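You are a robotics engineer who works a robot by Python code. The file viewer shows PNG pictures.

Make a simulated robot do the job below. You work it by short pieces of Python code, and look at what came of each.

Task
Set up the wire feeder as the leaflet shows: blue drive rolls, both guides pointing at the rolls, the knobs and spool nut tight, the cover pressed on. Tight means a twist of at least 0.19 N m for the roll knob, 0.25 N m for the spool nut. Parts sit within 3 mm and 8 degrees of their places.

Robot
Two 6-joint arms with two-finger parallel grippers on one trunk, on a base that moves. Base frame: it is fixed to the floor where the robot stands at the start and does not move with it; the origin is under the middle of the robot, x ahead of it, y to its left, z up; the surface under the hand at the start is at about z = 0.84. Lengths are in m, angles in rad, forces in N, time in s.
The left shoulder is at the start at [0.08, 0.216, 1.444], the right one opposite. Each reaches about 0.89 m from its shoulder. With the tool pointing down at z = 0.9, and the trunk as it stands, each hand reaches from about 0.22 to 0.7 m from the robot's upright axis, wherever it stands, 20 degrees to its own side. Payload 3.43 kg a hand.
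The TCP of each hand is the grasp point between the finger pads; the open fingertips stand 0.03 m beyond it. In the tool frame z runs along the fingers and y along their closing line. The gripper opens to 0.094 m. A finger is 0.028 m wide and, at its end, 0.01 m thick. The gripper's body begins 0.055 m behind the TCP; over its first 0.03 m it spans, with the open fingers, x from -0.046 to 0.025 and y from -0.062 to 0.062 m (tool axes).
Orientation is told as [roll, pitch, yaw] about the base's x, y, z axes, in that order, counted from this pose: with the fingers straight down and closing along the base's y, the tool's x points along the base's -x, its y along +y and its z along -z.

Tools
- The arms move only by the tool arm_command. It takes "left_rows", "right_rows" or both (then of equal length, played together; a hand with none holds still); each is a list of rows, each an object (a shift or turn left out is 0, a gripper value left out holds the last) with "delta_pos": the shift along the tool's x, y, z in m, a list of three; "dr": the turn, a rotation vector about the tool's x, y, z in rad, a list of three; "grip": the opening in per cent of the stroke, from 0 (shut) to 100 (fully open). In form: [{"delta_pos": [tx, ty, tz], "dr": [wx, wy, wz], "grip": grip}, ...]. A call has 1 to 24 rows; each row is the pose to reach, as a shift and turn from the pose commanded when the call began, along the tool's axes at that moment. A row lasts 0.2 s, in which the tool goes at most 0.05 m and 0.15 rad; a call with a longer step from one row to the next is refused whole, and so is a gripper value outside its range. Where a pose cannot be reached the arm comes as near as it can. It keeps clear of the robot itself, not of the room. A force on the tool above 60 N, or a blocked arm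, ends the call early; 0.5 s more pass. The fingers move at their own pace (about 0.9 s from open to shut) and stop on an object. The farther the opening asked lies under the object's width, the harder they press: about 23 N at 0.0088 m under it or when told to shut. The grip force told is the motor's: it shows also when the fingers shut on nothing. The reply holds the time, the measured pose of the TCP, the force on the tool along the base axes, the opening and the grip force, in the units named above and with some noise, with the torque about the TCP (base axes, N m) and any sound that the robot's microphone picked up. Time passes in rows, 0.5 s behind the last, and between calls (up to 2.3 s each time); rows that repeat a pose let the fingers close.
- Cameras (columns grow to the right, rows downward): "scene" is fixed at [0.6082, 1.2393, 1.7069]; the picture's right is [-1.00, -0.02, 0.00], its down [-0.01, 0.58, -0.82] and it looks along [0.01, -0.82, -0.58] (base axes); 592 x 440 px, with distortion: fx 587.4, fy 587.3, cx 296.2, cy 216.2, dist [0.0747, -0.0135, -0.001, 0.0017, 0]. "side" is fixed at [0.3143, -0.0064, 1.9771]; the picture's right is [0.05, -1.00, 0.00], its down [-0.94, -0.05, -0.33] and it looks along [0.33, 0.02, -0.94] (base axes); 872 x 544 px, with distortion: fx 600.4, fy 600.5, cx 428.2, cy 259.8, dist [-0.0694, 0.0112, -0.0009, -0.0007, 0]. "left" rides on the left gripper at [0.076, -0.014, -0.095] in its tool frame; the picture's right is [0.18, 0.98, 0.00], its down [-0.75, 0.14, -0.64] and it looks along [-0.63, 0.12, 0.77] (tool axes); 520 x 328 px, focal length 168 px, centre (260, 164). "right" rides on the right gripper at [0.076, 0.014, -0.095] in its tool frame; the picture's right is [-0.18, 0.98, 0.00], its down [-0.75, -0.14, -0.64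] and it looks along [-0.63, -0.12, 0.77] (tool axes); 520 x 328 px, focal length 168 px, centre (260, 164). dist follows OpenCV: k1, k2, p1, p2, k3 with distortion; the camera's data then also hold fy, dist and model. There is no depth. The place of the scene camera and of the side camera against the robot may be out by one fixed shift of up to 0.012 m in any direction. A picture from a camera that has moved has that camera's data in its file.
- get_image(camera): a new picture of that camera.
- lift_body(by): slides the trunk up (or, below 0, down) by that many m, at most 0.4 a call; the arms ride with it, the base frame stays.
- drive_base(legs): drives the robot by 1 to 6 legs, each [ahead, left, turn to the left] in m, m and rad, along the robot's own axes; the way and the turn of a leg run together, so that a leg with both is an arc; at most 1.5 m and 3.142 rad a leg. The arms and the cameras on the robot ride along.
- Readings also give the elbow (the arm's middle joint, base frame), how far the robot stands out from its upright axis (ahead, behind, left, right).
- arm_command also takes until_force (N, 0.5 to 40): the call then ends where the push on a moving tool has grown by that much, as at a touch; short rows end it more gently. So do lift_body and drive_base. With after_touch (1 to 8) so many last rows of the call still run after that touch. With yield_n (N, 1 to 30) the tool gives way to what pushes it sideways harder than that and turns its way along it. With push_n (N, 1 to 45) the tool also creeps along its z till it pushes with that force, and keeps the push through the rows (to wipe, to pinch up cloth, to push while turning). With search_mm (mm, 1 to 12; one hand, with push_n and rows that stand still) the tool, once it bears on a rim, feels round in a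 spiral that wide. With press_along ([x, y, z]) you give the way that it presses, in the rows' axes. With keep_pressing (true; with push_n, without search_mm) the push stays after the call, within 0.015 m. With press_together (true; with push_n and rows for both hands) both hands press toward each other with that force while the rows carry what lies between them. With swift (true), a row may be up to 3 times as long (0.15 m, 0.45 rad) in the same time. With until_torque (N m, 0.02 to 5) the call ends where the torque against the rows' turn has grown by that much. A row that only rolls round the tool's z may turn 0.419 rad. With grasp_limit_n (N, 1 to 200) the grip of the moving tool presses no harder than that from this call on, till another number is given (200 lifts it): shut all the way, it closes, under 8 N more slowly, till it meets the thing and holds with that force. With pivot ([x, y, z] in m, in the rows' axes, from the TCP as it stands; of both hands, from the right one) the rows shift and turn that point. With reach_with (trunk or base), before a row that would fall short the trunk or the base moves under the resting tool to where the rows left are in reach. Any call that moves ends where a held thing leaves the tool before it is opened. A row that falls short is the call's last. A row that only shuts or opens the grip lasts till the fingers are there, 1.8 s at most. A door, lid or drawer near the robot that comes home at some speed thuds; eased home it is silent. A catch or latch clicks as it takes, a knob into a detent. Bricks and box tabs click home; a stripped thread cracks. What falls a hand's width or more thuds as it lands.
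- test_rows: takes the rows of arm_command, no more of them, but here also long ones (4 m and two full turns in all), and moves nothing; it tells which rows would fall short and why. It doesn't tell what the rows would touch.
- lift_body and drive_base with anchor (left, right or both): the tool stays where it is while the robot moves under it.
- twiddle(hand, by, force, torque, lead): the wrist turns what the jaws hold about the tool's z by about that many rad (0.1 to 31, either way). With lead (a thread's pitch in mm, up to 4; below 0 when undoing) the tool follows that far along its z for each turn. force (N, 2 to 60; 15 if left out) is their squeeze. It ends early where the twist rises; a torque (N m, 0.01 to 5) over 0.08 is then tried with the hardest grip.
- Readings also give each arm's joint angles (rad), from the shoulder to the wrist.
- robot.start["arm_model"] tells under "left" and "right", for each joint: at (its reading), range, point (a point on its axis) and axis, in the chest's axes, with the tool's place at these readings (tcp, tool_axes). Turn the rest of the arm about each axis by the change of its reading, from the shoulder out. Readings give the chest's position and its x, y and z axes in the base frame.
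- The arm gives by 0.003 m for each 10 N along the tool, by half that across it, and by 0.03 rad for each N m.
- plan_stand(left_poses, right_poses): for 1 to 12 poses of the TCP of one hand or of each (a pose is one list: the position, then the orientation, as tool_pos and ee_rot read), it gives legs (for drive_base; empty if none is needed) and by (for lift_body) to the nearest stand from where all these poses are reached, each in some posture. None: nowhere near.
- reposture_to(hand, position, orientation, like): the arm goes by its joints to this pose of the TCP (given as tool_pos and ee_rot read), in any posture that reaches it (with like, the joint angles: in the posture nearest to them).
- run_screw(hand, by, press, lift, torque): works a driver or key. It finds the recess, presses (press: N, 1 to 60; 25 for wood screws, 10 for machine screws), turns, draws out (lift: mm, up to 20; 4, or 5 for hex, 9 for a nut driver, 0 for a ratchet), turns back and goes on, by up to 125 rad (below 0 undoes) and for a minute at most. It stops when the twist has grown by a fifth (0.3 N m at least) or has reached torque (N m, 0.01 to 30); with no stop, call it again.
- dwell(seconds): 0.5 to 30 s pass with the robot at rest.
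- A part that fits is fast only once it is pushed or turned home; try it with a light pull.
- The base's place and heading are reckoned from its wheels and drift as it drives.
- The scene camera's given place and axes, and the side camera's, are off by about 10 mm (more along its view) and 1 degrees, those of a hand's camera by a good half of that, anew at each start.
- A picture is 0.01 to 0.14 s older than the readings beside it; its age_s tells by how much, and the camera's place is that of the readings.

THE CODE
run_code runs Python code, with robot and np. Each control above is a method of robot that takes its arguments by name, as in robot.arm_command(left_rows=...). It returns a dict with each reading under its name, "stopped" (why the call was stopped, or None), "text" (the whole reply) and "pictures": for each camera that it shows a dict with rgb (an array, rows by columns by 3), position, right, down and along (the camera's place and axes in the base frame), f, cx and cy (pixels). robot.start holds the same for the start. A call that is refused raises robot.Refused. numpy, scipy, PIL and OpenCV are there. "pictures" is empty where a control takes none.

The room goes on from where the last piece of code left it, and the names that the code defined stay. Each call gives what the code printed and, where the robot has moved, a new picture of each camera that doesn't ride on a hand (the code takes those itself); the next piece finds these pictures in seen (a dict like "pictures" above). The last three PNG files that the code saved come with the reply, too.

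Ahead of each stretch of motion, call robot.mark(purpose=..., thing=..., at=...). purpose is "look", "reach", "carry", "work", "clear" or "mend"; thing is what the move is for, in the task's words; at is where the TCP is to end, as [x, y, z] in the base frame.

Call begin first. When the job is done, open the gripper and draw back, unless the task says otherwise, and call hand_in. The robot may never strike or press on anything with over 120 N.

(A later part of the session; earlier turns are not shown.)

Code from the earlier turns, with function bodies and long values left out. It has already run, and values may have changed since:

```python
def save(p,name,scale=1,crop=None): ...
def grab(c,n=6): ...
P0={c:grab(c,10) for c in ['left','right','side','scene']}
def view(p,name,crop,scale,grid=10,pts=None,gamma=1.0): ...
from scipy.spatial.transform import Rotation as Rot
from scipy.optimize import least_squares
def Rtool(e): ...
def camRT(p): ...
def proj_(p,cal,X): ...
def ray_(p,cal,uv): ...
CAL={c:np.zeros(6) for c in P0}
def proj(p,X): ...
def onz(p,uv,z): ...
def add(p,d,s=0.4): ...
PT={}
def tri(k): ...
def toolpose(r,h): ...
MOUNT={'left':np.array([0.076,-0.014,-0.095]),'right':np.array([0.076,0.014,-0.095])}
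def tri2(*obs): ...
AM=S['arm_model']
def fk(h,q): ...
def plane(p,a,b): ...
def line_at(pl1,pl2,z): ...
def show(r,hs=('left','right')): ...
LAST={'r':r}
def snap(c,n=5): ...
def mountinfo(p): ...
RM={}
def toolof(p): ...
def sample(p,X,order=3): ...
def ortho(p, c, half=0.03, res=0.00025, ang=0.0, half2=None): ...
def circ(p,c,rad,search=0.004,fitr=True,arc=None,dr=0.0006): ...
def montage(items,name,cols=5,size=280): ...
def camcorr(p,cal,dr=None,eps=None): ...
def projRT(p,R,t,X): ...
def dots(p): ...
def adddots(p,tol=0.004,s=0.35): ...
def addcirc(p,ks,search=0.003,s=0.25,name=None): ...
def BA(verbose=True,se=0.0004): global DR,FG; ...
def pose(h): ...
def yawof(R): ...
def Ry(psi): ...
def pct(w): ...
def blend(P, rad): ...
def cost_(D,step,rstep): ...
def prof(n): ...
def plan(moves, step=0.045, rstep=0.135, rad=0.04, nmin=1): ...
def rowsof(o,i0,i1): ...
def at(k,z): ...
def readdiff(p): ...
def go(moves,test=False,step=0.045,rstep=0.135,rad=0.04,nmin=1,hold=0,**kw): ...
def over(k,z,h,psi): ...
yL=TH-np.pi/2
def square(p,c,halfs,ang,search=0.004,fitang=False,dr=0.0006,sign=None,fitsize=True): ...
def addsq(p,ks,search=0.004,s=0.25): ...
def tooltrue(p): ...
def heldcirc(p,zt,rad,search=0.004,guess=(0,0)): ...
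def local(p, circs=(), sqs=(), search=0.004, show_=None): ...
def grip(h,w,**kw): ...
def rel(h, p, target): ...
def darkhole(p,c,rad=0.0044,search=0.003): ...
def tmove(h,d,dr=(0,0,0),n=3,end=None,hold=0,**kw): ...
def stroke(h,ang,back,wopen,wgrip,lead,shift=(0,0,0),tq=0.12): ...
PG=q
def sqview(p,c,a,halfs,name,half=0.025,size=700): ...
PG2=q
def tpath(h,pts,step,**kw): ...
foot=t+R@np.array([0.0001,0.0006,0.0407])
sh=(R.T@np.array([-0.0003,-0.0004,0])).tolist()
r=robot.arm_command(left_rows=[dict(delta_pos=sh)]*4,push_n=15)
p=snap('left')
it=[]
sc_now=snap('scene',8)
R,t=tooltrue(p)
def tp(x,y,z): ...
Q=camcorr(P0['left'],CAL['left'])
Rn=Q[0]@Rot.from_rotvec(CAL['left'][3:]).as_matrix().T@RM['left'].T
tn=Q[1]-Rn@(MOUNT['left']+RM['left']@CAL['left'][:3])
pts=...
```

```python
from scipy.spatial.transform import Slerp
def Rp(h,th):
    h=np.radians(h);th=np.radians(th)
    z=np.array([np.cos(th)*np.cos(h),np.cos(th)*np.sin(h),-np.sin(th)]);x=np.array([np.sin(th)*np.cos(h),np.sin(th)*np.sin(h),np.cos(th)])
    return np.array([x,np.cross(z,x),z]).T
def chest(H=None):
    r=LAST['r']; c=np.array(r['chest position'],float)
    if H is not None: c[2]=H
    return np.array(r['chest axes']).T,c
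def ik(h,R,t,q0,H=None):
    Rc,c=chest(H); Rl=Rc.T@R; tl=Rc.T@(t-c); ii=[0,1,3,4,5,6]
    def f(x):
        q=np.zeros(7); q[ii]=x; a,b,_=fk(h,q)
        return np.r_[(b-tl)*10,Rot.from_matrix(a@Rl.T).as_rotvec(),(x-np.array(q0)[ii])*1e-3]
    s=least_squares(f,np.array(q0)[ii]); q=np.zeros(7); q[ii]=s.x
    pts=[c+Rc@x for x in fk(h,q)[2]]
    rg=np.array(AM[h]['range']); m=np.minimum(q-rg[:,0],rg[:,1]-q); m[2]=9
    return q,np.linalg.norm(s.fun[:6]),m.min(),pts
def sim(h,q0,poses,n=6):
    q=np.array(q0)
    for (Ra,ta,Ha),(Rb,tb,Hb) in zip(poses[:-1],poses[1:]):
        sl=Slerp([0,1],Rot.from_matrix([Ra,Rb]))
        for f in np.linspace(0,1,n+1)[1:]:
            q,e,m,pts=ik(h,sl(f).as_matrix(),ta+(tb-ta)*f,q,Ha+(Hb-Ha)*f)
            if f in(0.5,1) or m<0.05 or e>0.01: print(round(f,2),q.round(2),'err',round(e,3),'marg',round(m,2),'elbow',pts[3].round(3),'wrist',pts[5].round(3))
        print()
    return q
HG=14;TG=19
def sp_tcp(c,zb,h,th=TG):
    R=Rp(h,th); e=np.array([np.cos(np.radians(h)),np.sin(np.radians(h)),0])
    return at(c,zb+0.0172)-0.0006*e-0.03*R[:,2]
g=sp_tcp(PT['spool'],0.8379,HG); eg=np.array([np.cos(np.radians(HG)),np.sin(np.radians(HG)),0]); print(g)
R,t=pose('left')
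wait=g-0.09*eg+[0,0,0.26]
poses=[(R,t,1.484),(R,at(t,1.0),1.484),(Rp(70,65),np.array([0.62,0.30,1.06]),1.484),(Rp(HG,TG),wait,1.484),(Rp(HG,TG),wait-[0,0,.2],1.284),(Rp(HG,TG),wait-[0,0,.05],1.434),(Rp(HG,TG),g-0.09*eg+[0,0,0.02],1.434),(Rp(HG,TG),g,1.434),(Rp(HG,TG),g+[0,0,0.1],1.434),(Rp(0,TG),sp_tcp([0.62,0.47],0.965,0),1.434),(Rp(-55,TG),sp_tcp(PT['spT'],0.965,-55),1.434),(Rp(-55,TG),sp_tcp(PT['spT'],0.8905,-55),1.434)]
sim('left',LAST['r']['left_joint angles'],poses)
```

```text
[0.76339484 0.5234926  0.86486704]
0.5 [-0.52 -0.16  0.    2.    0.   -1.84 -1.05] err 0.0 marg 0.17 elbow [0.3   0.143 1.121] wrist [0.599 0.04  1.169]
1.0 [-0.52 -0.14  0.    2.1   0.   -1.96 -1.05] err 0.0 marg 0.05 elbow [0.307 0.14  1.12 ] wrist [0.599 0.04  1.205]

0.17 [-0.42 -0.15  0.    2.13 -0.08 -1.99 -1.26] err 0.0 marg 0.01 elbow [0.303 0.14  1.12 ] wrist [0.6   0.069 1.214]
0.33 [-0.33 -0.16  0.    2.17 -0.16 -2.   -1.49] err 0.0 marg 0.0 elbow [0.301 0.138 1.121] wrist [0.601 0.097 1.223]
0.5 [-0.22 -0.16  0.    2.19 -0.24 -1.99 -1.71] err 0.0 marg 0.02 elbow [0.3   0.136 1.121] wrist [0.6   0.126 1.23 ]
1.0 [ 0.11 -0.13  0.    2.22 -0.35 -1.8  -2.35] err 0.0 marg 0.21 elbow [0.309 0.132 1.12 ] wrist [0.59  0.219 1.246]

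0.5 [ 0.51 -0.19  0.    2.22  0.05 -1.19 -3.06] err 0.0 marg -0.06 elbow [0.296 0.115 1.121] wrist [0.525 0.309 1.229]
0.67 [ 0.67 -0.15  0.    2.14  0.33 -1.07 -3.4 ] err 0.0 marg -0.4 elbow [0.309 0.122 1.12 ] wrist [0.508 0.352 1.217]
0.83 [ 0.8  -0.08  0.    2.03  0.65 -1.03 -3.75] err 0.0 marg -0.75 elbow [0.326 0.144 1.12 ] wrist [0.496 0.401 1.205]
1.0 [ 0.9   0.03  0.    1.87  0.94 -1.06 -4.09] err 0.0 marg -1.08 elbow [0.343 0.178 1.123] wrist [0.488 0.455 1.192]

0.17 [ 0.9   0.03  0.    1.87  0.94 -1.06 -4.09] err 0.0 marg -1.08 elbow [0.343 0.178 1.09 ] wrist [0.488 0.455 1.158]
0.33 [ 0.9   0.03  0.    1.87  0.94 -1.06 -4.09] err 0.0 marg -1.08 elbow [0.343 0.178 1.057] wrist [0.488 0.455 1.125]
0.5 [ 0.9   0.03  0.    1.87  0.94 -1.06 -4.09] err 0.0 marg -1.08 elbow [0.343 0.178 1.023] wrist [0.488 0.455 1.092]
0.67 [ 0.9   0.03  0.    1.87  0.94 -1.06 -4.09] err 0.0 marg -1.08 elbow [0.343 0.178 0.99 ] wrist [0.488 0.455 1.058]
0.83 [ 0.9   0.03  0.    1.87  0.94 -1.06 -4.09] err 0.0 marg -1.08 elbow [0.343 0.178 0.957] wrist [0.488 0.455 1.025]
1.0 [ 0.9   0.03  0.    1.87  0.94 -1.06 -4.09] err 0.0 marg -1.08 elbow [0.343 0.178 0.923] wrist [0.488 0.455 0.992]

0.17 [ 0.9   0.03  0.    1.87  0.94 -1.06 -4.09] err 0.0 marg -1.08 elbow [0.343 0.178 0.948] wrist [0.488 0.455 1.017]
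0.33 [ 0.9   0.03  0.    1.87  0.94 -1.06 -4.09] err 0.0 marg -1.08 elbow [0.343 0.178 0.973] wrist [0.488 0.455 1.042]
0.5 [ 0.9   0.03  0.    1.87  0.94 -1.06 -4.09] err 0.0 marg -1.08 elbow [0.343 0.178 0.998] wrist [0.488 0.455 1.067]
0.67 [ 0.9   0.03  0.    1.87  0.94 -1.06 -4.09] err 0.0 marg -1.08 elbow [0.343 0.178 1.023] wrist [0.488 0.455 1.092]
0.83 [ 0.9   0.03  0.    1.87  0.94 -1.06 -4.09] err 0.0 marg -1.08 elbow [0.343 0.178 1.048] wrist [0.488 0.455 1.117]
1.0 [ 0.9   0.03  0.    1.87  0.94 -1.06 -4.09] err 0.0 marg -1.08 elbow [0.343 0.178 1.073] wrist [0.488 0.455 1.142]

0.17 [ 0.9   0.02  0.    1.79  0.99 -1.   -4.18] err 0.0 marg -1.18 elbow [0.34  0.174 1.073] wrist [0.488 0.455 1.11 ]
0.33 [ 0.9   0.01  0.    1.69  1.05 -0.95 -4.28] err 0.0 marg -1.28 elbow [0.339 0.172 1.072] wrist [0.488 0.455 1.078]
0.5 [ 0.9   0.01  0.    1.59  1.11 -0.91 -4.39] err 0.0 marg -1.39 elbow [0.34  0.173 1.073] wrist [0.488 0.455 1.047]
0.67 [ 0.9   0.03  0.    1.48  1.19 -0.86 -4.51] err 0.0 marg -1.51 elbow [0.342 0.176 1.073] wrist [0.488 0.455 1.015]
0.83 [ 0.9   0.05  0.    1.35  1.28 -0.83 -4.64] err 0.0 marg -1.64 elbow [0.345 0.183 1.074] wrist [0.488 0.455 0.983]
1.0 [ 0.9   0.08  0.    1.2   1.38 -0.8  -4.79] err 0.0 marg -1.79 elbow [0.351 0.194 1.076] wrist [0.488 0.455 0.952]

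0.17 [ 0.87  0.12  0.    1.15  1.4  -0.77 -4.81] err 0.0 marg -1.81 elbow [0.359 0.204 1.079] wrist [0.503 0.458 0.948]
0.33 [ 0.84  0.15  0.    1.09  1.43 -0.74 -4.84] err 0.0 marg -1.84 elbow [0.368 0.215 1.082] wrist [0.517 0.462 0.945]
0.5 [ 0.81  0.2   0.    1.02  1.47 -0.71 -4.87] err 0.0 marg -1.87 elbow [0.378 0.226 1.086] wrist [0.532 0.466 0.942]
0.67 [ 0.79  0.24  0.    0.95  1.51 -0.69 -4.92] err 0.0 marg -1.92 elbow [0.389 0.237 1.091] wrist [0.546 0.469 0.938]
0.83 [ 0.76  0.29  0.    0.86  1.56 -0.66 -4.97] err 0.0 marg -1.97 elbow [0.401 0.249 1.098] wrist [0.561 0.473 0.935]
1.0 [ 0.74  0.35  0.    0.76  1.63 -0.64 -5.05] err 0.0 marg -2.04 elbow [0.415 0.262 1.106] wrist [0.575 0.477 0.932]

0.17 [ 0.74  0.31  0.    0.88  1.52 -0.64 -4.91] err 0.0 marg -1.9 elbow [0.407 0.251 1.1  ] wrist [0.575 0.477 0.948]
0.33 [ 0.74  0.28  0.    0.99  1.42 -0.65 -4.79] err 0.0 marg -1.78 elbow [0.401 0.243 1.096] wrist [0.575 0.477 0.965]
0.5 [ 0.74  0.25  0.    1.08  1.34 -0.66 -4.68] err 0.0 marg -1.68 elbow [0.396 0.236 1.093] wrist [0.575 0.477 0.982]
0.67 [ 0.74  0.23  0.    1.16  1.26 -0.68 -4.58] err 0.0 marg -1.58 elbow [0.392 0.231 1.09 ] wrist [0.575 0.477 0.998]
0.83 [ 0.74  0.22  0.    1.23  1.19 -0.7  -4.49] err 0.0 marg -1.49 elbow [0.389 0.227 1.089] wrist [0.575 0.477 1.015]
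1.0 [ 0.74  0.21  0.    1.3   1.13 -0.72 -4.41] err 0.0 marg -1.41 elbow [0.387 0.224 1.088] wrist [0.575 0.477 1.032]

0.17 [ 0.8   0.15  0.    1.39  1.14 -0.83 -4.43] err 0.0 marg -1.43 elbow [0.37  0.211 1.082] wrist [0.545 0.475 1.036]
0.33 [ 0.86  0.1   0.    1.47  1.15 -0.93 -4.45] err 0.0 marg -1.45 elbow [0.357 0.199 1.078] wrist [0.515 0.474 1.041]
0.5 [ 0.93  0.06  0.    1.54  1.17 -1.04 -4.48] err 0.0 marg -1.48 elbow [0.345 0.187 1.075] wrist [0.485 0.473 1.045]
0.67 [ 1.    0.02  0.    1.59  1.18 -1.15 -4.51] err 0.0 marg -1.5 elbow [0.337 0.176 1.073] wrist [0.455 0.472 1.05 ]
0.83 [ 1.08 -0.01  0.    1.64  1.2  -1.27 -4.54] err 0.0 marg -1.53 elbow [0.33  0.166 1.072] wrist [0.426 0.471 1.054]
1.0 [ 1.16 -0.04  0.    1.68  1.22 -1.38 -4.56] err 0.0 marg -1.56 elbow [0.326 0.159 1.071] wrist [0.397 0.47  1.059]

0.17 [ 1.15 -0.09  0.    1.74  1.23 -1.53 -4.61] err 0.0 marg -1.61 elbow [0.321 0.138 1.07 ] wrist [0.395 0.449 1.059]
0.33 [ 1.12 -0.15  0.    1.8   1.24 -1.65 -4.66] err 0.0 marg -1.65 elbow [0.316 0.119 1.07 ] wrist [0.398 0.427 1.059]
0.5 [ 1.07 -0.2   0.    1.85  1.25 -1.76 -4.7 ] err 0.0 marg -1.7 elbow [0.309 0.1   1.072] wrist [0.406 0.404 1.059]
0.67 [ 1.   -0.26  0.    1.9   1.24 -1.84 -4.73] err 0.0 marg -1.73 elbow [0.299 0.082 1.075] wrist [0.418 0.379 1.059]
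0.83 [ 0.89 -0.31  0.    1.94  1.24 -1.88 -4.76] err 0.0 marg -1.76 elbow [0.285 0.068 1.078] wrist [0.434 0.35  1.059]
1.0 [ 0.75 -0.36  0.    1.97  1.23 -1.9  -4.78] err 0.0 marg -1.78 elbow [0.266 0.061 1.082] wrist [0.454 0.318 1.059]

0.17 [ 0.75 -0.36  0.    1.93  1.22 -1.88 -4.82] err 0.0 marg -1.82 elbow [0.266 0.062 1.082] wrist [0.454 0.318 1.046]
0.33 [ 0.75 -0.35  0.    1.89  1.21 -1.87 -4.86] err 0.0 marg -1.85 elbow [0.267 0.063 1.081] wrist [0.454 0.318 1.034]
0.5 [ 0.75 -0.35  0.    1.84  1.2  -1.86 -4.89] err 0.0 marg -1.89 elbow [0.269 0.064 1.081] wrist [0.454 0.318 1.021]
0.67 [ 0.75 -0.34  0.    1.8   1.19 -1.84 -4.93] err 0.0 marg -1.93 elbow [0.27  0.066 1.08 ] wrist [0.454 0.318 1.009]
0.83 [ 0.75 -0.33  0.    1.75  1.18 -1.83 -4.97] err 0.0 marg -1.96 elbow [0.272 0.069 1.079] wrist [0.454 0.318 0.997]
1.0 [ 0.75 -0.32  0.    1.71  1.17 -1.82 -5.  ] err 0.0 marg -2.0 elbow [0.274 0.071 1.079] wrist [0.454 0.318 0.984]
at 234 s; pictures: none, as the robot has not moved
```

```python
def hp_of(R):
    x=R[:,0]; z=R[:,2]; th=np.degrees(np.arctan2(x[2],-z[2]) if False else np.arcsin(np.clip(-z[2],-1,1)))
    y=R[:,1]; h=np.degrees(np.arctan2(y[0],-y[1]))
    e=np.array([np.cos(np.radians(h)),np.sin(np.radians(h)),0]); th=np.degrees(np.arctan2(-z[2],z@e))
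    return h,th
def plan2(h,wps,step=0.045,rstep=0.14,rad=0.04,n=None):
    R,t=pose(h); h0,th0=hp_of(R); h0=wps[0][1]+(h0-wps[0][1]+180)%360-180
    D=blend([np.r_[t,h0,th0]]+[np.r_[w[0],w[1],w[2]] for w in wps],rad)
    Rs=Rot.from_matrix([Rp(d[3],d[4]) for d in D])
    ang=(Rs[:-1].inv()*Rs[1:]).magnitude()
    c=np.r_[0,np.cumsum(np.maximum(np.linalg.norm(np.diff(D[:,:3],axis=0),axis=1)/step,ang/rstep)+1e-9)]
    m=1
    while prof(m).sum()<c[-1]: m+=1
    n=max(m,n or 0)
    s=np.cumsum(prof(n)); s=s/s[-1]*c[-1]
    Q=np.stack([np.interp(s,c,D[:,k]) for k in range(5)],1)
    e=Rot.from_matrix(R@Rp(h0,th0).T).as_rotvec()
    return dict(R=R,t=t,Q=Q,Rs=[Rot.from_rotvec(e*(1-(i+1)/n)).as_matrix()@Rp(q[3],q[4]) for i,q in enumerate(Q)],grip=None,gfrom=0),n
def simplan(h,o,every=3):
    q=np.array(LAST['r'][h+'_joint angles'])
    for i,(Q,R) in enumerate(zip(o['Q'],o['Rs'])):
        q,e,m,pts=ik(h,R,Q[:3],q)
        if i%every==0 or m<0.05 or e>0.01 or i==len(o['Q'])-1: print(i,Q.round(3),q.round(2),'e',round(e,3),'m',round(m,2),'cam',(Q[:3]+R@[0.09,0,-0.1]).round(2))
def play(plans,n,**kw):
    for i0 in range(0,n,24):
        r=robot.arm_command(**{h+'_rows':rowsof(o,i0,min(n,i0+24)) for h,o in plans.items()},**kw); LAST['r']=r
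        if r['stopped']: break
    show(r,tuple(plans))
    for h,o in plans.items():
        R,t=pose(h); print(h,'rows',n,'true',t.round(4),'err mm',((t-o['Q'][-1,:3])*1000).round(1),'h,pitch',np.round(hp_of(R),2),'roll',round(np.degrees(R[2,1]),2))
    return r
R,t=pose('left'); print(hp_of(R))
wait=g-0.085*eg; wait[2]=1.075
h0=np.degrees(yL)-180
wps=[(at(t,0.975),h0,90),(np.array([0.595,0.12,1.008]),h0+45,90),(np.array([0.60,0.30,1.02]),-110,75),(np.array([0.62,0.46,1.06]),-25,38),(wait,HG,TG)]
o,n=plan2('left',wps,rstep=0.145,rad=0.05); print(n); simplan('left',o)
```

```text
(np.float64(101.02029578926918), np.float64(89.97153796403711))
37
0 [   0.598    0.041    0.953 -258.447   89.986] [-0.52 -0.17  0.    1.97  0.   -1.8  -1.04] e 0.0 m 0.2 cam [0.58 0.13 1.05]
3 [   0.596    0.084    0.993 -234.243   89.989] [-0.37 -0.18  0.    2.11  0.   -1.93 -0.76] e 0.0 m 0.08 cam [0.54 0.16 1.09]
5 [   0.596    0.113    1.002 -217.997   89.359] [-0.28 -0.18  0.    2.14 -0.01 -1.97 -0.58] e 0.0 m 0.04 cam [0.53 0.17 1.1 ]
6 [   0.596    0.127    1.006 -209.892   88.736] [-0.23 -0.18  0.    2.15 -0.01 -1.99 -0.49] e 0.0 m 0.02 cam [0.52 0.17 1.11]
7 [   0.596    0.141    1.008 -201.801   87.939] [-0.18 -0.17  0.    2.14 -0.01 -2.01 -0.4 ] e 0.0 m -0.01 cam [0.52 0.17 1.11]
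8 [   0.596    0.155    1.01  -193.727   86.99 ] [-0.13 -0.15  0.    2.14 -0.02 -2.04 -0.31] e 0.0 m -0.03 cam [0.51 0.18 1.11]
9 [   0.596    0.169    1.011 -185.671   85.901] [-0.08 -0.14  0.    2.12 -0.02 -2.06 -0.22] e 0.0 m -0.05 cam [0.51 0.18 1.12]
10 [   0.597    0.183    1.012 -177.624   84.743] [-0.03 -0.12  0.    2.11 -0.01 -2.08 -0.13] e 0.0 m -0.08 cam [0.52 0.18 1.12]
11 [   0.597    0.197    1.013 -169.577   83.584] [ 0.03 -0.1   0.    2.09 -0.   -2.11 -0.04] e 0.0 m -0.1 cam [0.52 0.18 1.12]
12 [   0.598    0.211    1.014 -161.53    82.424] [ 0.08 -0.08  0.    2.07  0.01 -2.13  0.06] e 0.0 m -0.12 cam [0.53 0.19 1.13]
13 [   0.598    0.225    1.015 -153.484   81.265] [ 0.14 -0.05  0.    2.05  0.02 -2.15  0.15] e 0.0 m -0.14 cam [0.53 0.19 1.13]
14 [   0.598    0.239    1.016 -145.437   80.106] [ 0.19 -0.03  0.    2.02  0.05 -2.16  0.24] e 0.0 m -0.16 cam [0.54 0.2  1.13]
15 [   0.599    0.253    1.017 -137.392   78.937] [ 0.25 -0.01  0.    2.    0.07 -2.18  0.34] e 0.0 m -0.17 cam [0.55 0.21 1.13]
16 [   0.599    0.267    1.018 -129.376   77.584] [ 0.3   0.02  0.    1.97  0.1  -2.19  0.44] e 0.0 m -0.18 cam [0.56 0.22 1.14]
17 [   0.6      0.281    1.02  -121.415   75.937] [ 0.36  0.04  0.    1.94  0.14 -2.2   0.54] e 0.0 m -0.19 cam [0.57 0.23 1.14]
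18 [   0.601    0.295    1.021 -113.522   73.991] [ 0.42  0.07  0.    1.91  0.18 -2.21  0.64] e 0.0 m -0.21 cam [0.58 0.24 1.14]
19 [   0.602    0.309    1.024 -105.709   71.745] [ 0.48  0.1   0.    1.87  0.23 -2.22  0.75] e 0.0 m -0.21 cam [0.59 0.26 1.15]
20 [  0.603   0.323   1.026 -97.989  69.199] [ 0.53  0.13  0.    1.83  0.29 -2.23  0.86] e 0.0 m -0.22 cam [0.6  0.27 1.15]
21 [  0.605   0.337   1.029 -90.378  66.343] [ 0.59  0.16  0.    1.79  0.36 -2.22  0.96] e 0.0 m -0.22 cam [0.6  0.29 1.16]
22 [  0.606   0.351   1.033 -82.882  63.196] [ 0.65  0.18  0.    1.76  0.44 -2.21  1.07] e 0.0 m -0.21 cam [0.61 0.32 1.16]
23 [  0.608   0.365   1.036 -75.428  59.951] [ 0.71  0.21  0.    1.72  0.52 -2.2   1.18] e 0.0 m -0.19 cam [0.62 0.34 1.17]
24 [  0.61    0.379   1.04  -67.974  56.706] [ 0.76  0.22  0.    1.69  0.59 -2.16  1.28] e 0.0 m -0.16 cam [0.62 0.36 1.17]
25 [  0.612   0.393   1.043 -60.519  53.461] [ 0.81  0.23  0.    1.67  0.66 -2.12  1.38] e 0.0 m -0.12 cam [0.62 0.38 1.18]
26 [  0.613   0.407   1.047 -53.065  50.217] [ 0.86  0.23  0.    1.65  0.73 -2.07  1.47] e 0.0 m -0.07 cam [0.62 0.4  1.18]
27 [  0.615   0.421   1.05  -45.616  46.961] [ 0.91  0.23  0.    1.64  0.8  -2.01  1.55] e 0.0 m -0.0 cam [0.61 0.42 1.18]
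30 [  0.63    0.457   1.06  -23.388  36.922] [ 0.99  0.18  0.    1.65  0.95 -1.74  1.78] e 0.0 m 0.26 cam [0.61 0.47 1.19]
33 [ 0.657  0.486  1.069 -1.349 26.475] [ 0.97  0.09  0.    1.7   1.02 -1.34  1.95] e 0.0 m 0.67 cam [0.61 0.49 1.19]
36 [ 0.681  0.503  1.075 14.    19.   ] [ 0.89  0.02  0.    1.72  1.02 -0.96  2.05] e 0.0 m 0.84 cam [0.62 0.49 1.19]
at 234 s; pictures: none, as the robot has not moved
```

```python
LF=np.array([[0.657,0.381,0.842],[0.795,-0.012,0.842],[0.937,0.039,1.105],[0.799,0.435,1.103]])
aa,bb=np.meshgrid(np.linspace(0,1,50),np.linspace(0,1,40)); LFP=(LF[0]+aa.ravel()[:,None]*(LF[1]-LF[0])+bb.ravel()[:,None]*(LF[3]-LF[0]))
def handpts(h,R,t,w=0.094):
    y=w/2+0.015; s=-1 if h=='left' else 1
    P=[(x,yy,z) for x in(-.014,.014) for yy in(-y,y) for z in(0.03,0,-0.04)]+[(x,yy,z) for x in(-.025,.025) for yy in(-.062,0,.062) for z in(-.055,-.1)]+[(-.046,yy,z) for yy in(-.015,.015) for z in(-.06,-.1)]+[(x,s*0.014+yy,z) for x in(.07,.105) for yy in(-.015,.015) for z in(-.085,-.12)]
    return t+np.array(P)@R.T
from scipy.spatial import cKDTree
LFT=cKDTree(LFP)
def fkw(h,q,H=None):
    Rc,c=chest(H); R,t,pts=fk(h,q); return Rc@R,c+Rc@t,[c+Rc@x for x in pts]
def clear(h,q,H=None,w=0.094):
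    R,t,pts=fkw(h,q,H); P=handpts(h,R,t,w)
    arm=np.r_[np.linspace(pts[3],pts[5],10),np.linspace(pts[5],t-0.1*R[:,2],5)]
    return t.round(3),'leaf hand',round(LFT.query(P)[0].min(),3),'arm',round(LFT.query(arm)[0].min()-0.042,3),'low',P[P[:,2].argmin()].round(3)
q0=np.array(LAST['r']['left_joint angles']); R,t=pose('left')
qa,*_=ik('left',R,at(t,0.99),q0); qb,*_=ik('left',Rp(HG,TG),wait,[0.89,0.02,0,1.72,1.02,-0.96,2.05]); print(qa,qb)
for f in np.linspace(0,1,11): print(round(f,1),*clear('left',qa+(qb-qa)*f,w=0.03+0.064*f))
print(clear('left',qb,1.324))
```

```text
[-0.51978714 -0.1483041   0.          2.06874922  0.00162566 -1.92334809 -1.04824983] [ 0.88704755  0.02151877  0.          1.7221154   1.01848542 -0.96421134  2.05069507]
0.0 [0.598 0.04  0.99 ] leaf hand 0.178 arm 0.228 low [0.63  0.032 0.96 ]
0.1 [0.628 0.056 0.986] leaf hand 0.144 arm 0.199 low [0.649 0.083 0.954]
0.2 [0.657 0.078 0.985] leaf hand 0.11 arm 0.171 low [0.668 0.11  0.949]
0.3 [0.685 0.107 0.988] leaf hand 0.083 arm 0.145 low [0.684 0.138 0.946]
0.4 [0.71  0.144 0.994] leaf hand 0.061 arm 0.123 low [0.697 0.166 0.946]
0.5 [0.73  0.19  1.003] leaf hand 0.044 arm 0.106 low [0.71  0.195 0.95 ]
0.6 [0.743 0.243 1.014] leaf hand 0.015 arm 0.093 low [0.731 0.254 0.957]
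0.7 [0.747 0.302 1.028] leaf hand 0.005 arm 0.088 low [0.734 0.292 0.968]
0.8 [0.739 0.367 1.043] leaf hand 0.003 arm 0.089 low [0.736 0.335 0.987]
0.9 [0.717 0.435 1.059] leaf hand 0.024 arm 0.109 low [0.733 0.386 1.016]
1.0 [0.681 0.503 1.075] leaf hand 0.054 arm 0.154 low [0.615 0.471 1.051]
(array([0.681, 0.503, 0.915]), 'leaf hand', np.float64(0.045), 'arm', np.float64(0.098), 'low', array([0.615, 0.471, 0.891]))
at 234 s; pictures: none, as the robot has not moved
```

```python
def ikpos(h,t,w,q0):
    Rc,c=chest(); tl=Rc.T@(t-c)
    def f(x): return fk(h,[x[0],x[1],0,x[2],*w])[1]-tl
    s=least_squares(f,[q0[0],q0[1],q0[3]]); return np.array([s.x[0],s.x[1],0,s.x[2],*w])
def plan3(h,wps,Rend,step=0.045,rstep=0.143,rad=0.05):
    # wps: (pos, wrist joints)
    R,t=pose(h); q=np.array(LAST['r'][h+'_joint angles'])
    D=blend([np.r_[t,q[4:]]]+[np.r_[a,b] for a,b in wps],rad); Rs=[];QS=[]
    for d in D:
        q=ikpos(h,d[:3],d[3:],q); QS.append(q); Rs.append(fkw(h,q)[0])
    e0=Rot.from_matrix(R@Rs[0].T).as_rotvec(); e1=Rot.from_matrix(Rend@Rs[-1].T).as_rotvec(); f=np.linspace(0,1,len(D))[:,None]
    Rs=Rot.from_rotvec(e0*(1-f)+e1*f)*Rot.from_matrix(Rs)
    c=np.r_[0,np.cumsum(np.maximum(np.linalg.norm(np.diff(D[:,:3],axis=0),axis=1)/step,(Rs[:-1].inv()*Rs[1:]).magnitude()/rstep)+1e-9)]
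    n=1
    while prof(n).sum()<c[-1]: n+=1
    s=np.cumsum(prof(n)); s=np.minimum(s/s[-1]*c[-1],c[-1])
    Q=np.stack([np.interp(s,c,D[:,k]) for k in range(3)],1); QS=np.array(QS)
    return dict(R=R,t=t,Q=Q,Rs=list(Slerp(c,Rs)(s).as_matrix()),grip=None,gfrom=0,q=np.stack([np.interp(s,c,QS[:,k]) for k in range(7)],1)),n
wps=[(at(t,0.985),[0,-1.9,-1.05]),(np.array([0.585,0.13,1.003]),[0.03,-1.9,-0.6]),(np.array([0.60,0.38,1.02]),[0.45,-1.5,0.9]),(wait,qb[4:])]
o,n=plan3('left',wps,Rp(HG,TG)); print(n)
for i in range(0,n): 
    P=handpts('left',o['Rs'][i],o['Q'][i],0.05 if i<10 else 0.094)
    print(i,o['q'][i].round(2),*clear('left',o['q'][i]),'spindle',round(np.linalg.norm(P-PT['spT'],axis=1).min(),3))
```

```text
36
0 [-0.52 -0.17  0.    1.97 -0.   -1.8  -1.05] [0.598 0.041 0.953] leaf hand 0.132 arm 0.21 low [0.54  0.015 0.923] spindle 0.091
1 [-0.47 -0.18  0.    2.07  0.01 -1.88 -0.97] [0.596 0.056 0.982] leaf hand 0.144 arm 0.222 low [0.533 0.05  0.951] spindle 0.073
2 [-0.41 -0.2   0.    2.12  0.01 -1.9  -0.89] [0.593 0.073 0.991] leaf hand 0.145 arm 0.224 low [0.532 0.057 0.96 ] spindle 0.055
3 [-0.35 -0.22  0.    2.15  0.02 -1.9  -0.8 ] [0.591 0.09  0.995] leaf hand 0.144 arm 0.224 low [0.533 0.065 0.964] spindle 0.042
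4 [-0.28 -0.23  0.    2.17  0.03 -1.9  -0.72] [0.589 0.106 0.998] leaf hand 0.143 arm 0.223 low [0.535 0.073 0.967] spindle 0.037
5 [-0.22 -0.25  0.    2.19  0.04 -1.89 -0.64] [0.588 0.121 1.   ] leaf hand 0.143 arm 0.222 low [0.54  0.08  0.969] spindle 0.041
6 [-0.15 -0.26  0.    2.2   0.05 -1.88 -0.56] [0.587 0.135 1.002] leaf hand 0.143 arm 0.22 low [0.609 0.194 0.971] spindle 0.046
7 [-0.09 -0.27  0.    2.21  0.07 -1.86 -0.48] [0.587 0.15  1.004] leaf hand 0.143 arm 0.219 low [0.601 0.21  0.971] spindle 0.04
8 [-0.02 -0.27  0.    2.22  0.09 -1.84 -0.4 ] [0.587 0.163 1.005] leaf hand 0.144 arm 0.217 low [0.593 0.225 0.971] spindle 0.035
9 [ 0.04 -0.28  0.    2.23  0.11 -1.82 -0.32] [0.588 0.177 1.006] leaf hand 0.144 arm 0.214 low [0.586 0.238 0.971] spindle 0.033
10 [ 0.11 -0.28  0.    2.23  0.13 -1.8  -0.24] [0.589 0.191 1.007] leaf hand 0.145 arm 0.212 low [0.579 0.25  0.97 ] spindle 0.037
11 [ 0.17 -0.28  0.    2.23  0.16 -1.78 -0.15] [0.589 0.204 1.008] leaf hand 0.146 arm 0.21 low [0.573 0.26  0.969] spindle 0.04
12 [ 0.23 -0.28  0.    2.23  0.18 -1.76 -0.07] [0.59  0.218 1.009] leaf hand 0.148 arm 0.208 low [0.567 0.27  0.968] spindle 0.05
13 [ 0.29 -0.28  0.    2.22  0.2  -1.74  0.01] [0.591 0.232 1.01 ] leaf hand 0.149 arm 0.206 low [0.562 0.279 0.967] spindle 0.064
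14 [ 0.35 -0.28  0.    2.22  0.23 -1.71  0.1 ] [0.592 0.247 1.011] leaf hand 0.141 arm 0.204 low [0.558 0.287 0.965] spindle 0.081
15 [ 0.41 -0.27  0.    2.21  0.25 -1.69  0.19] [0.593 0.261 1.012] leaf hand 0.131 arm 0.202 low [0.555 0.295 0.964] spindle 0.1
16 [ 0.47 -0.27  0.    2.2   0.28 -1.67  0.28] [0.594 0.276 1.013] leaf hand 0.122 arm 0.2 low [0.553 0.303 0.963] spindle 0.12
17 [ 0.52 -0.26  0.    2.19  0.3  -1.64  0.37] [0.595 0.291 1.014] leaf hand 0.114 arm 0.198 low [0.552 0.31  0.962] spindle 0.142
18 [ 0.57 -0.25  0.    2.17  0.33 -1.62  0.46] [0.596 0.306 1.015] leaf hand 0.106 arm 0.196 low [0.552 0.317 0.961] spindle 0.163
19 [ 0.62 -0.23  0.    2.15  0.35 -1.59  0.55] [0.597 0.322 1.016] leaf hand 0.099 arm 0.193 low [0.554 0.325 0.96 ] spindle 0.169
20 [ 0.66 -0.22  0.    2.13  0.38 -1.57  0.65] [0.598 0.338 1.017] leaf hand 0.093 arm 0.191 low [0.557 0.332 0.96 ] spindle 0.175
21 [ 0.71 -0.2   0.    2.11  0.41 -1.54  0.75] [0.6   0.353 1.019] leaf hand 0.087 arm 0.188 low [0.563 0.339 0.961] spindle 0.185
22 [ 0.74 -0.19  0.    2.09  0.45 -1.5   0.84] [0.603 0.367 1.021] leaf hand 0.083 arm 0.185 low [0.567 0.374 0.961] spindle 0.197
23 [ 0.77 -0.17  0.    2.07  0.49 -1.47  0.95] [0.607 0.381 1.024] leaf hand 0.082 arm 0.183 low [0.574 0.38  0.962] spindle 0.212
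24 [ 0.8  -0.16  0.    2.04  0.53 -1.43  1.05] [0.612 0.394 1.028] leaf hand 0.079 arm 0.181 low [0.584 0.385 0.964] spindle 0.225
25 [ 0.82 -0.14  0.    2.02  0.57 -1.38  1.15] [0.618 0.406 1.032] leaf hand 0.08 arm 0.178 low [0.595 0.39  0.968] spindle 0.233
26 [ 0.84 -0.13  0.    1.99  0.62 -1.34  1.25] [0.625 0.417 1.037] leaf hand 0.085 arm 0.176 low [0.608 0.394 0.972] spindle 0.241
27 [ 0.86 -0.11  0.    1.96  0.67 -1.29  1.35] [0.632 0.428 1.041] leaf hand 0.092 arm 0.173 low [0.622 0.398 0.978] spindle 0.249
28 [ 0.87 -0.1   0.    1.93  0.72 -1.24  1.45] [0.639 0.439 1.046] leaf hand 0.084 arm 0.17 low [0.636 0.403 0.986] spindle 0.259
29 [ 0.88 -0.08  0.    1.9   0.77 -1.2   1.55] [0.646 0.449 1.051] leaf hand 0.075 arm 0.167 low [0.651 0.409 0.994] spindle 0.271
30 [ 0.88 -0.06  0.    1.87  0.82 -1.15  1.65] [0.653 0.46  1.056] leaf hand 0.068 arm 0.165 low [0.665 0.415 1.003] spindle 0.284
31 [ 0.89 -0.04  0.    1.83  0.87 -1.11  1.75] [0.66  0.471 1.061] leaf hand 0.062 arm 0.162 low [0.679 0.422 1.014] spindle 0.292
32 [ 0.89 -0.02  0.    1.8   0.92 -1.06  1.85] [0.667 0.481 1.065] leaf hand 0.057 arm 0.159 low [0.693 0.429 1.025] spindle 0.298
33 [ 0.89 -0.    0.    1.76  0.97 -1.01  1.94] [0.673 0.491 1.07 ] leaf hand 0.055 arm 0.157 low [0.706 0.438 1.038] spindle 0.305
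34 [ 0.89  0.01  0.    1.74  1.   -0.98  2.02] [0.679 0.499 1.073] leaf hand 0.054 arm 0.155 low [0.715 0.445 1.047] spindle 0.312
35 [ 0.89  0.02  0.    1.72  1.02 -0.96  2.05] [0.681 0.503 1.075] leaf hand 0.054 arm 0.154 low [0.615 0.471 1.051] spindle 0.315
at 234 s; pictures: none, as the robot has not moved
```

```python
robot.mark(purpose='clear',thing='inlet guide',at=at('sL',0.985).tolist())
r=grip('left',0.03)
R,t=pose('left')
wps=[(at(t,0.985),[0,-1.9,-1.05]),(np.array([0.585,0.13,1.005]),[0.03,-1.9,-0.6]),(np.array([0.60,0.38,1.02]),[0.45,-1.5,0.9]),(wait,qb[4:])]
o,n=plan3('left',wps,Rp(HG,TG),step=0.035,rstep=0.235,rad=0.03); o['grip']=0.094; o['gfrom']=11; print(n,o['Q'][:4].round(3))
print(robot.test_rows(left_rows=rowsof(o,0,min(n,24)))['text'])
if n<=24:
    robot.mark(purpose='reach',thing='spool',at=wait.tolist())
    r=play({'left':o},n,swift=True)
    q=snap('left'); view(q,'l.png',(0,0,520,270),3,grid=20,pts=proj(q,np.array([PT['spool']])))
    s_=snap('scene'); view(s_,'a.png',(260,150,370,240),10)
```

```text
time: 235.7 | left_tool_pos: [0.5999, 0.0399, 0.9279] | left_ee_rot: [-0.007, 0.006, -1.378] | left_contact_force: [0.0, -0.1, 0.3] | left_mean force: [-0.12, -0.22, 0.5] | left_ft_torque: [-0.05, 0.01, -0.02] | left_width: 0.03 | left_finger_force: 0.0 | left_joint angles: [-0.524, -0.168, 0.0, 1.897, -0.002, -1.737, -1.047] | left joints allow a turn about the tool's z of: [1.92, -4.014] | trunk travel left (down, up): [-0.815, 0.025] | robot x, y, heading: [0.2812, -0.0946, 0.193] | chest position: [0.285, -0.0915, 1.4838]
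24 [[0.6   0.041 0.946]
 [0.599 0.047 0.978]
 [0.595 0.074 0.992]
 [0.59  0.1   0.998]]
left hand would fall short: row 16, 17, 18, 19, 20, 21, 22, 23, 24 (row 16: joint 6 at its end (1 is at the shoulder); short by 0.009 m and 2.042 rad; another posture of the arm reaches the last pose; with reach_with the robot looks for a place from which the rows are in reach)
time: 240.9 | left_tool_pos: [0.6788, 0.5026, 1.0724] | left_ee_rot: [0.012, 1.251, -2.891] | left_contact_force: [0.3, 0.1, 0.5] | left_ft_torque: [0.01, 0.03, -0.01] | left_width: 0.0939 | left_finger_force: 0.1 | left_joint angles: [0.901, 0.014, 0.0, 1.721, 1.047, -0.967, 2.026] | left joints allow a turn about the tool's z of: [4.887, -0.873] | trunk travel left (down, up): [-0.815, 0.025] | robot x, y, heading: [0.2811, -0.0946, 0.193] | chest position: [0.2849, -0.0916, 1.4838]
left rows 24 true [0.6784 0.5034 1.0722] err mm [-2.5  0.5 -2.8] h,pitch [13.94 18.29] roll 0.15
at 241 s; pictures: scene, side, l.png, a.png
```

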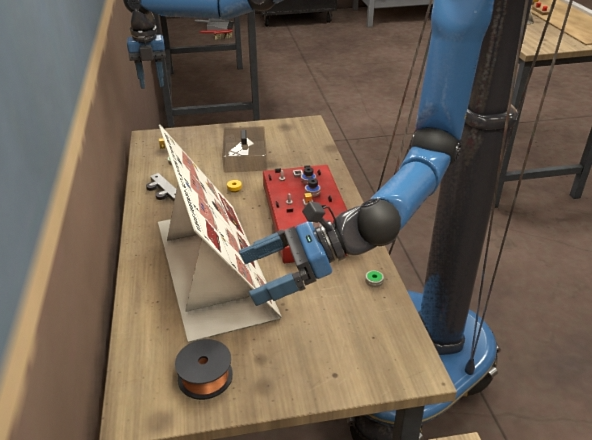

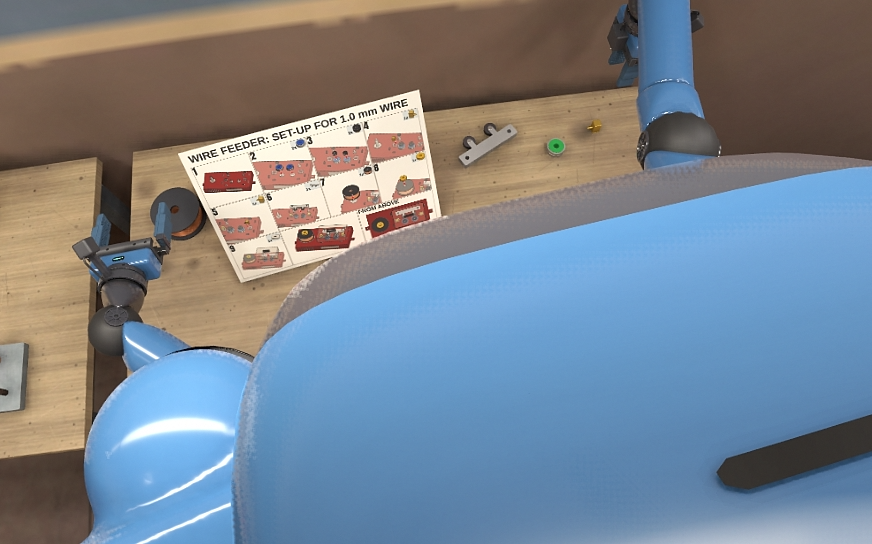

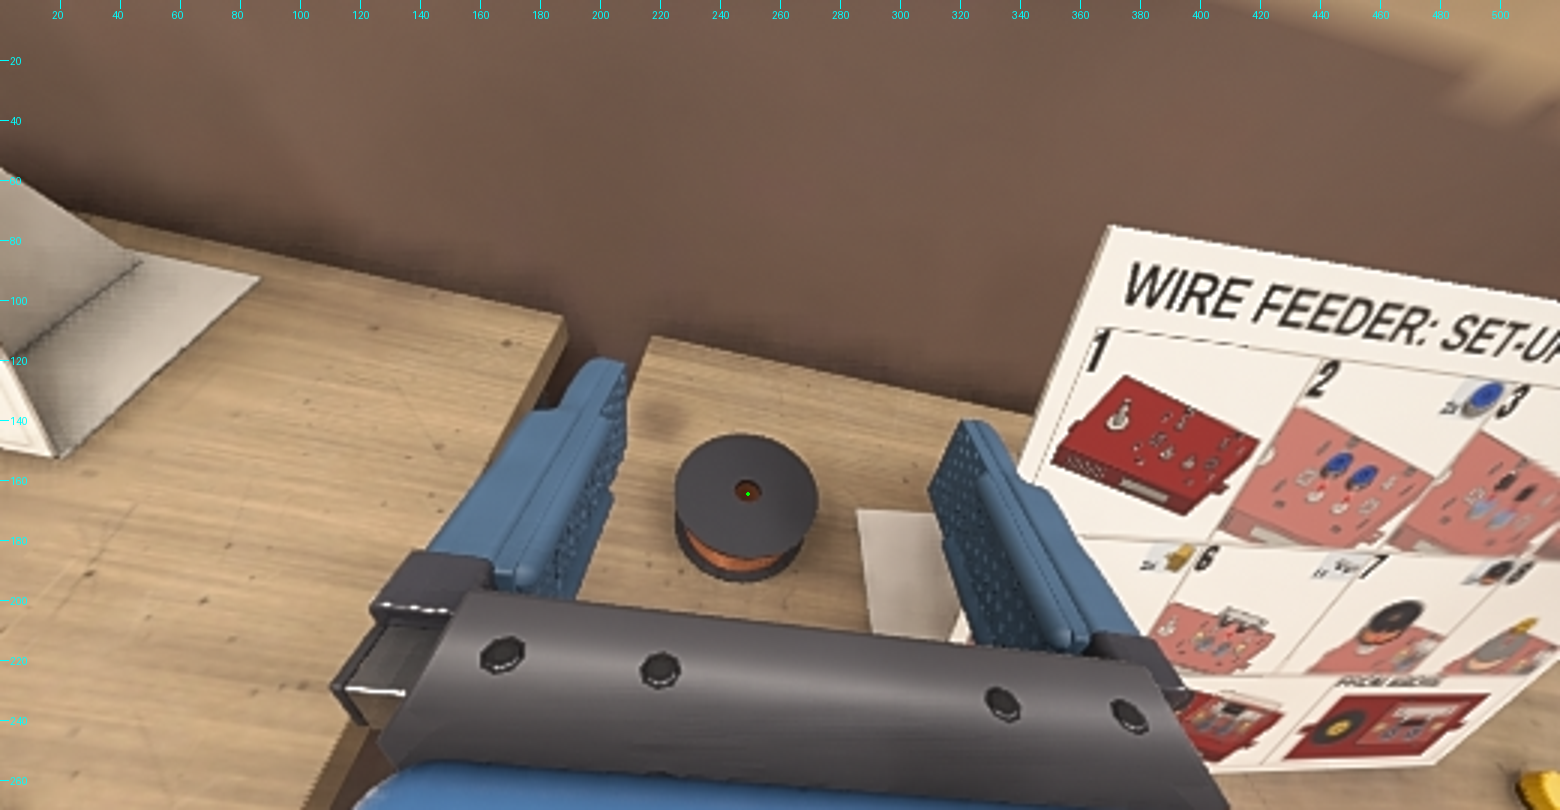

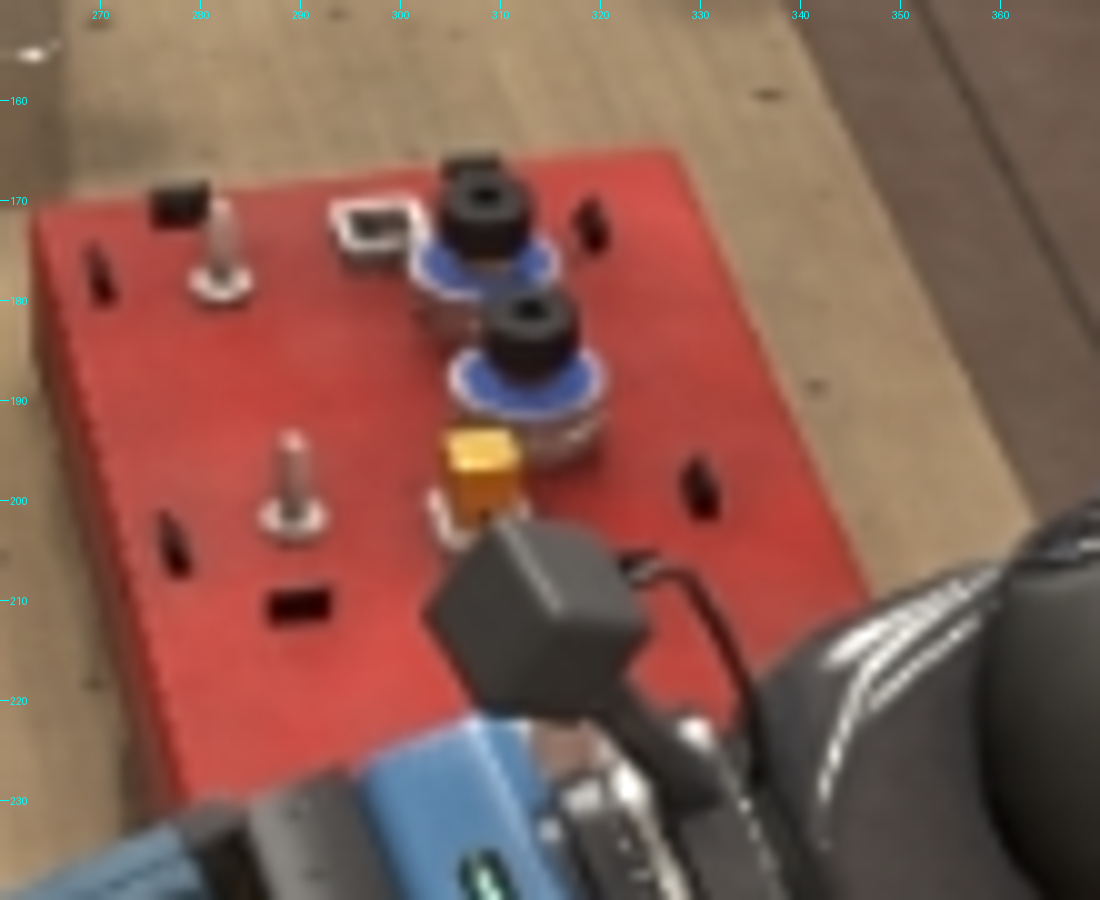

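```python
PW=q
robot.mark(purpose='reach',thing='outlet guide',at=at('guR',0.908).tolist())
r=robot.lift_body(by=-0.16); LAST['r']=r; show(r)
q=snap('right'); PGR=q; PW2=snap('left')
view(q,'r.png',(100,0,420,220),4,grid=20,pts=proj(q,np.array([PT['guR']])))
R,t=toolof(q)
c,dd,a=square(q,PT['guR'],(0.0077,),np.radians(13),0.005,True); print(t,(R.T@(c-t)*1000).round(2),dd,np.degrees(a),np.degrees(yawof(R)),np.degrees(R[:2,2]))
sqview(q,c,a,[0.008],'a.png')
view(PW2,'l.png',(0,0,520,270),3,grid=20,pts=proj(PW2,np.array([PT['spool']])))
```

```text
time: 243.4 | left_tool_pos: [0.677, 0.5033, 0.9124] | left_ee_rot: [0.001, 1.252, -2.899] | left_contact_force: [0.6, -0.6, 0.2] | left_ft_torque: [-0.03, 0.04, -0.02] | left_width: 0.0939 | left_finger_force: 0.1 | left_joint angles: [0.902, 0.012, 0.0, 1.719, 1.049, -0.967, 2.018] | right_tool_pos: [1.0377, -0.3333, 0.9092] | right_ee_rot: [-0.004, 0.004, 1.793] | right_contact_force: [0.4, -0.6, 0.5] | right_ft_torque: [0.01, 0.0, -0.01] | right_width: 0.0406 | right_finger_force: 0.0 | right_joint angles: [0.262, 0.955, 0.0, 0.632, -0.002, -1.583, -1.864] | trunk travel left (down, up): [-0.655, 0.185] | robot x, y, heading: [0.2811, -0.0946, 0.193] | chest position: [0.2838, -0.09, 1.3243]
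[ 1.03751032 -0.33432242  0.90879382] [-0.05  1.3  42.99] -3.434300354580078e-05 13.323948358317795 102.75419850383803 [ 0.26189593 -0.14335321]
at 243 s; pictures: scene, side, r.png, a.png, l.png
```

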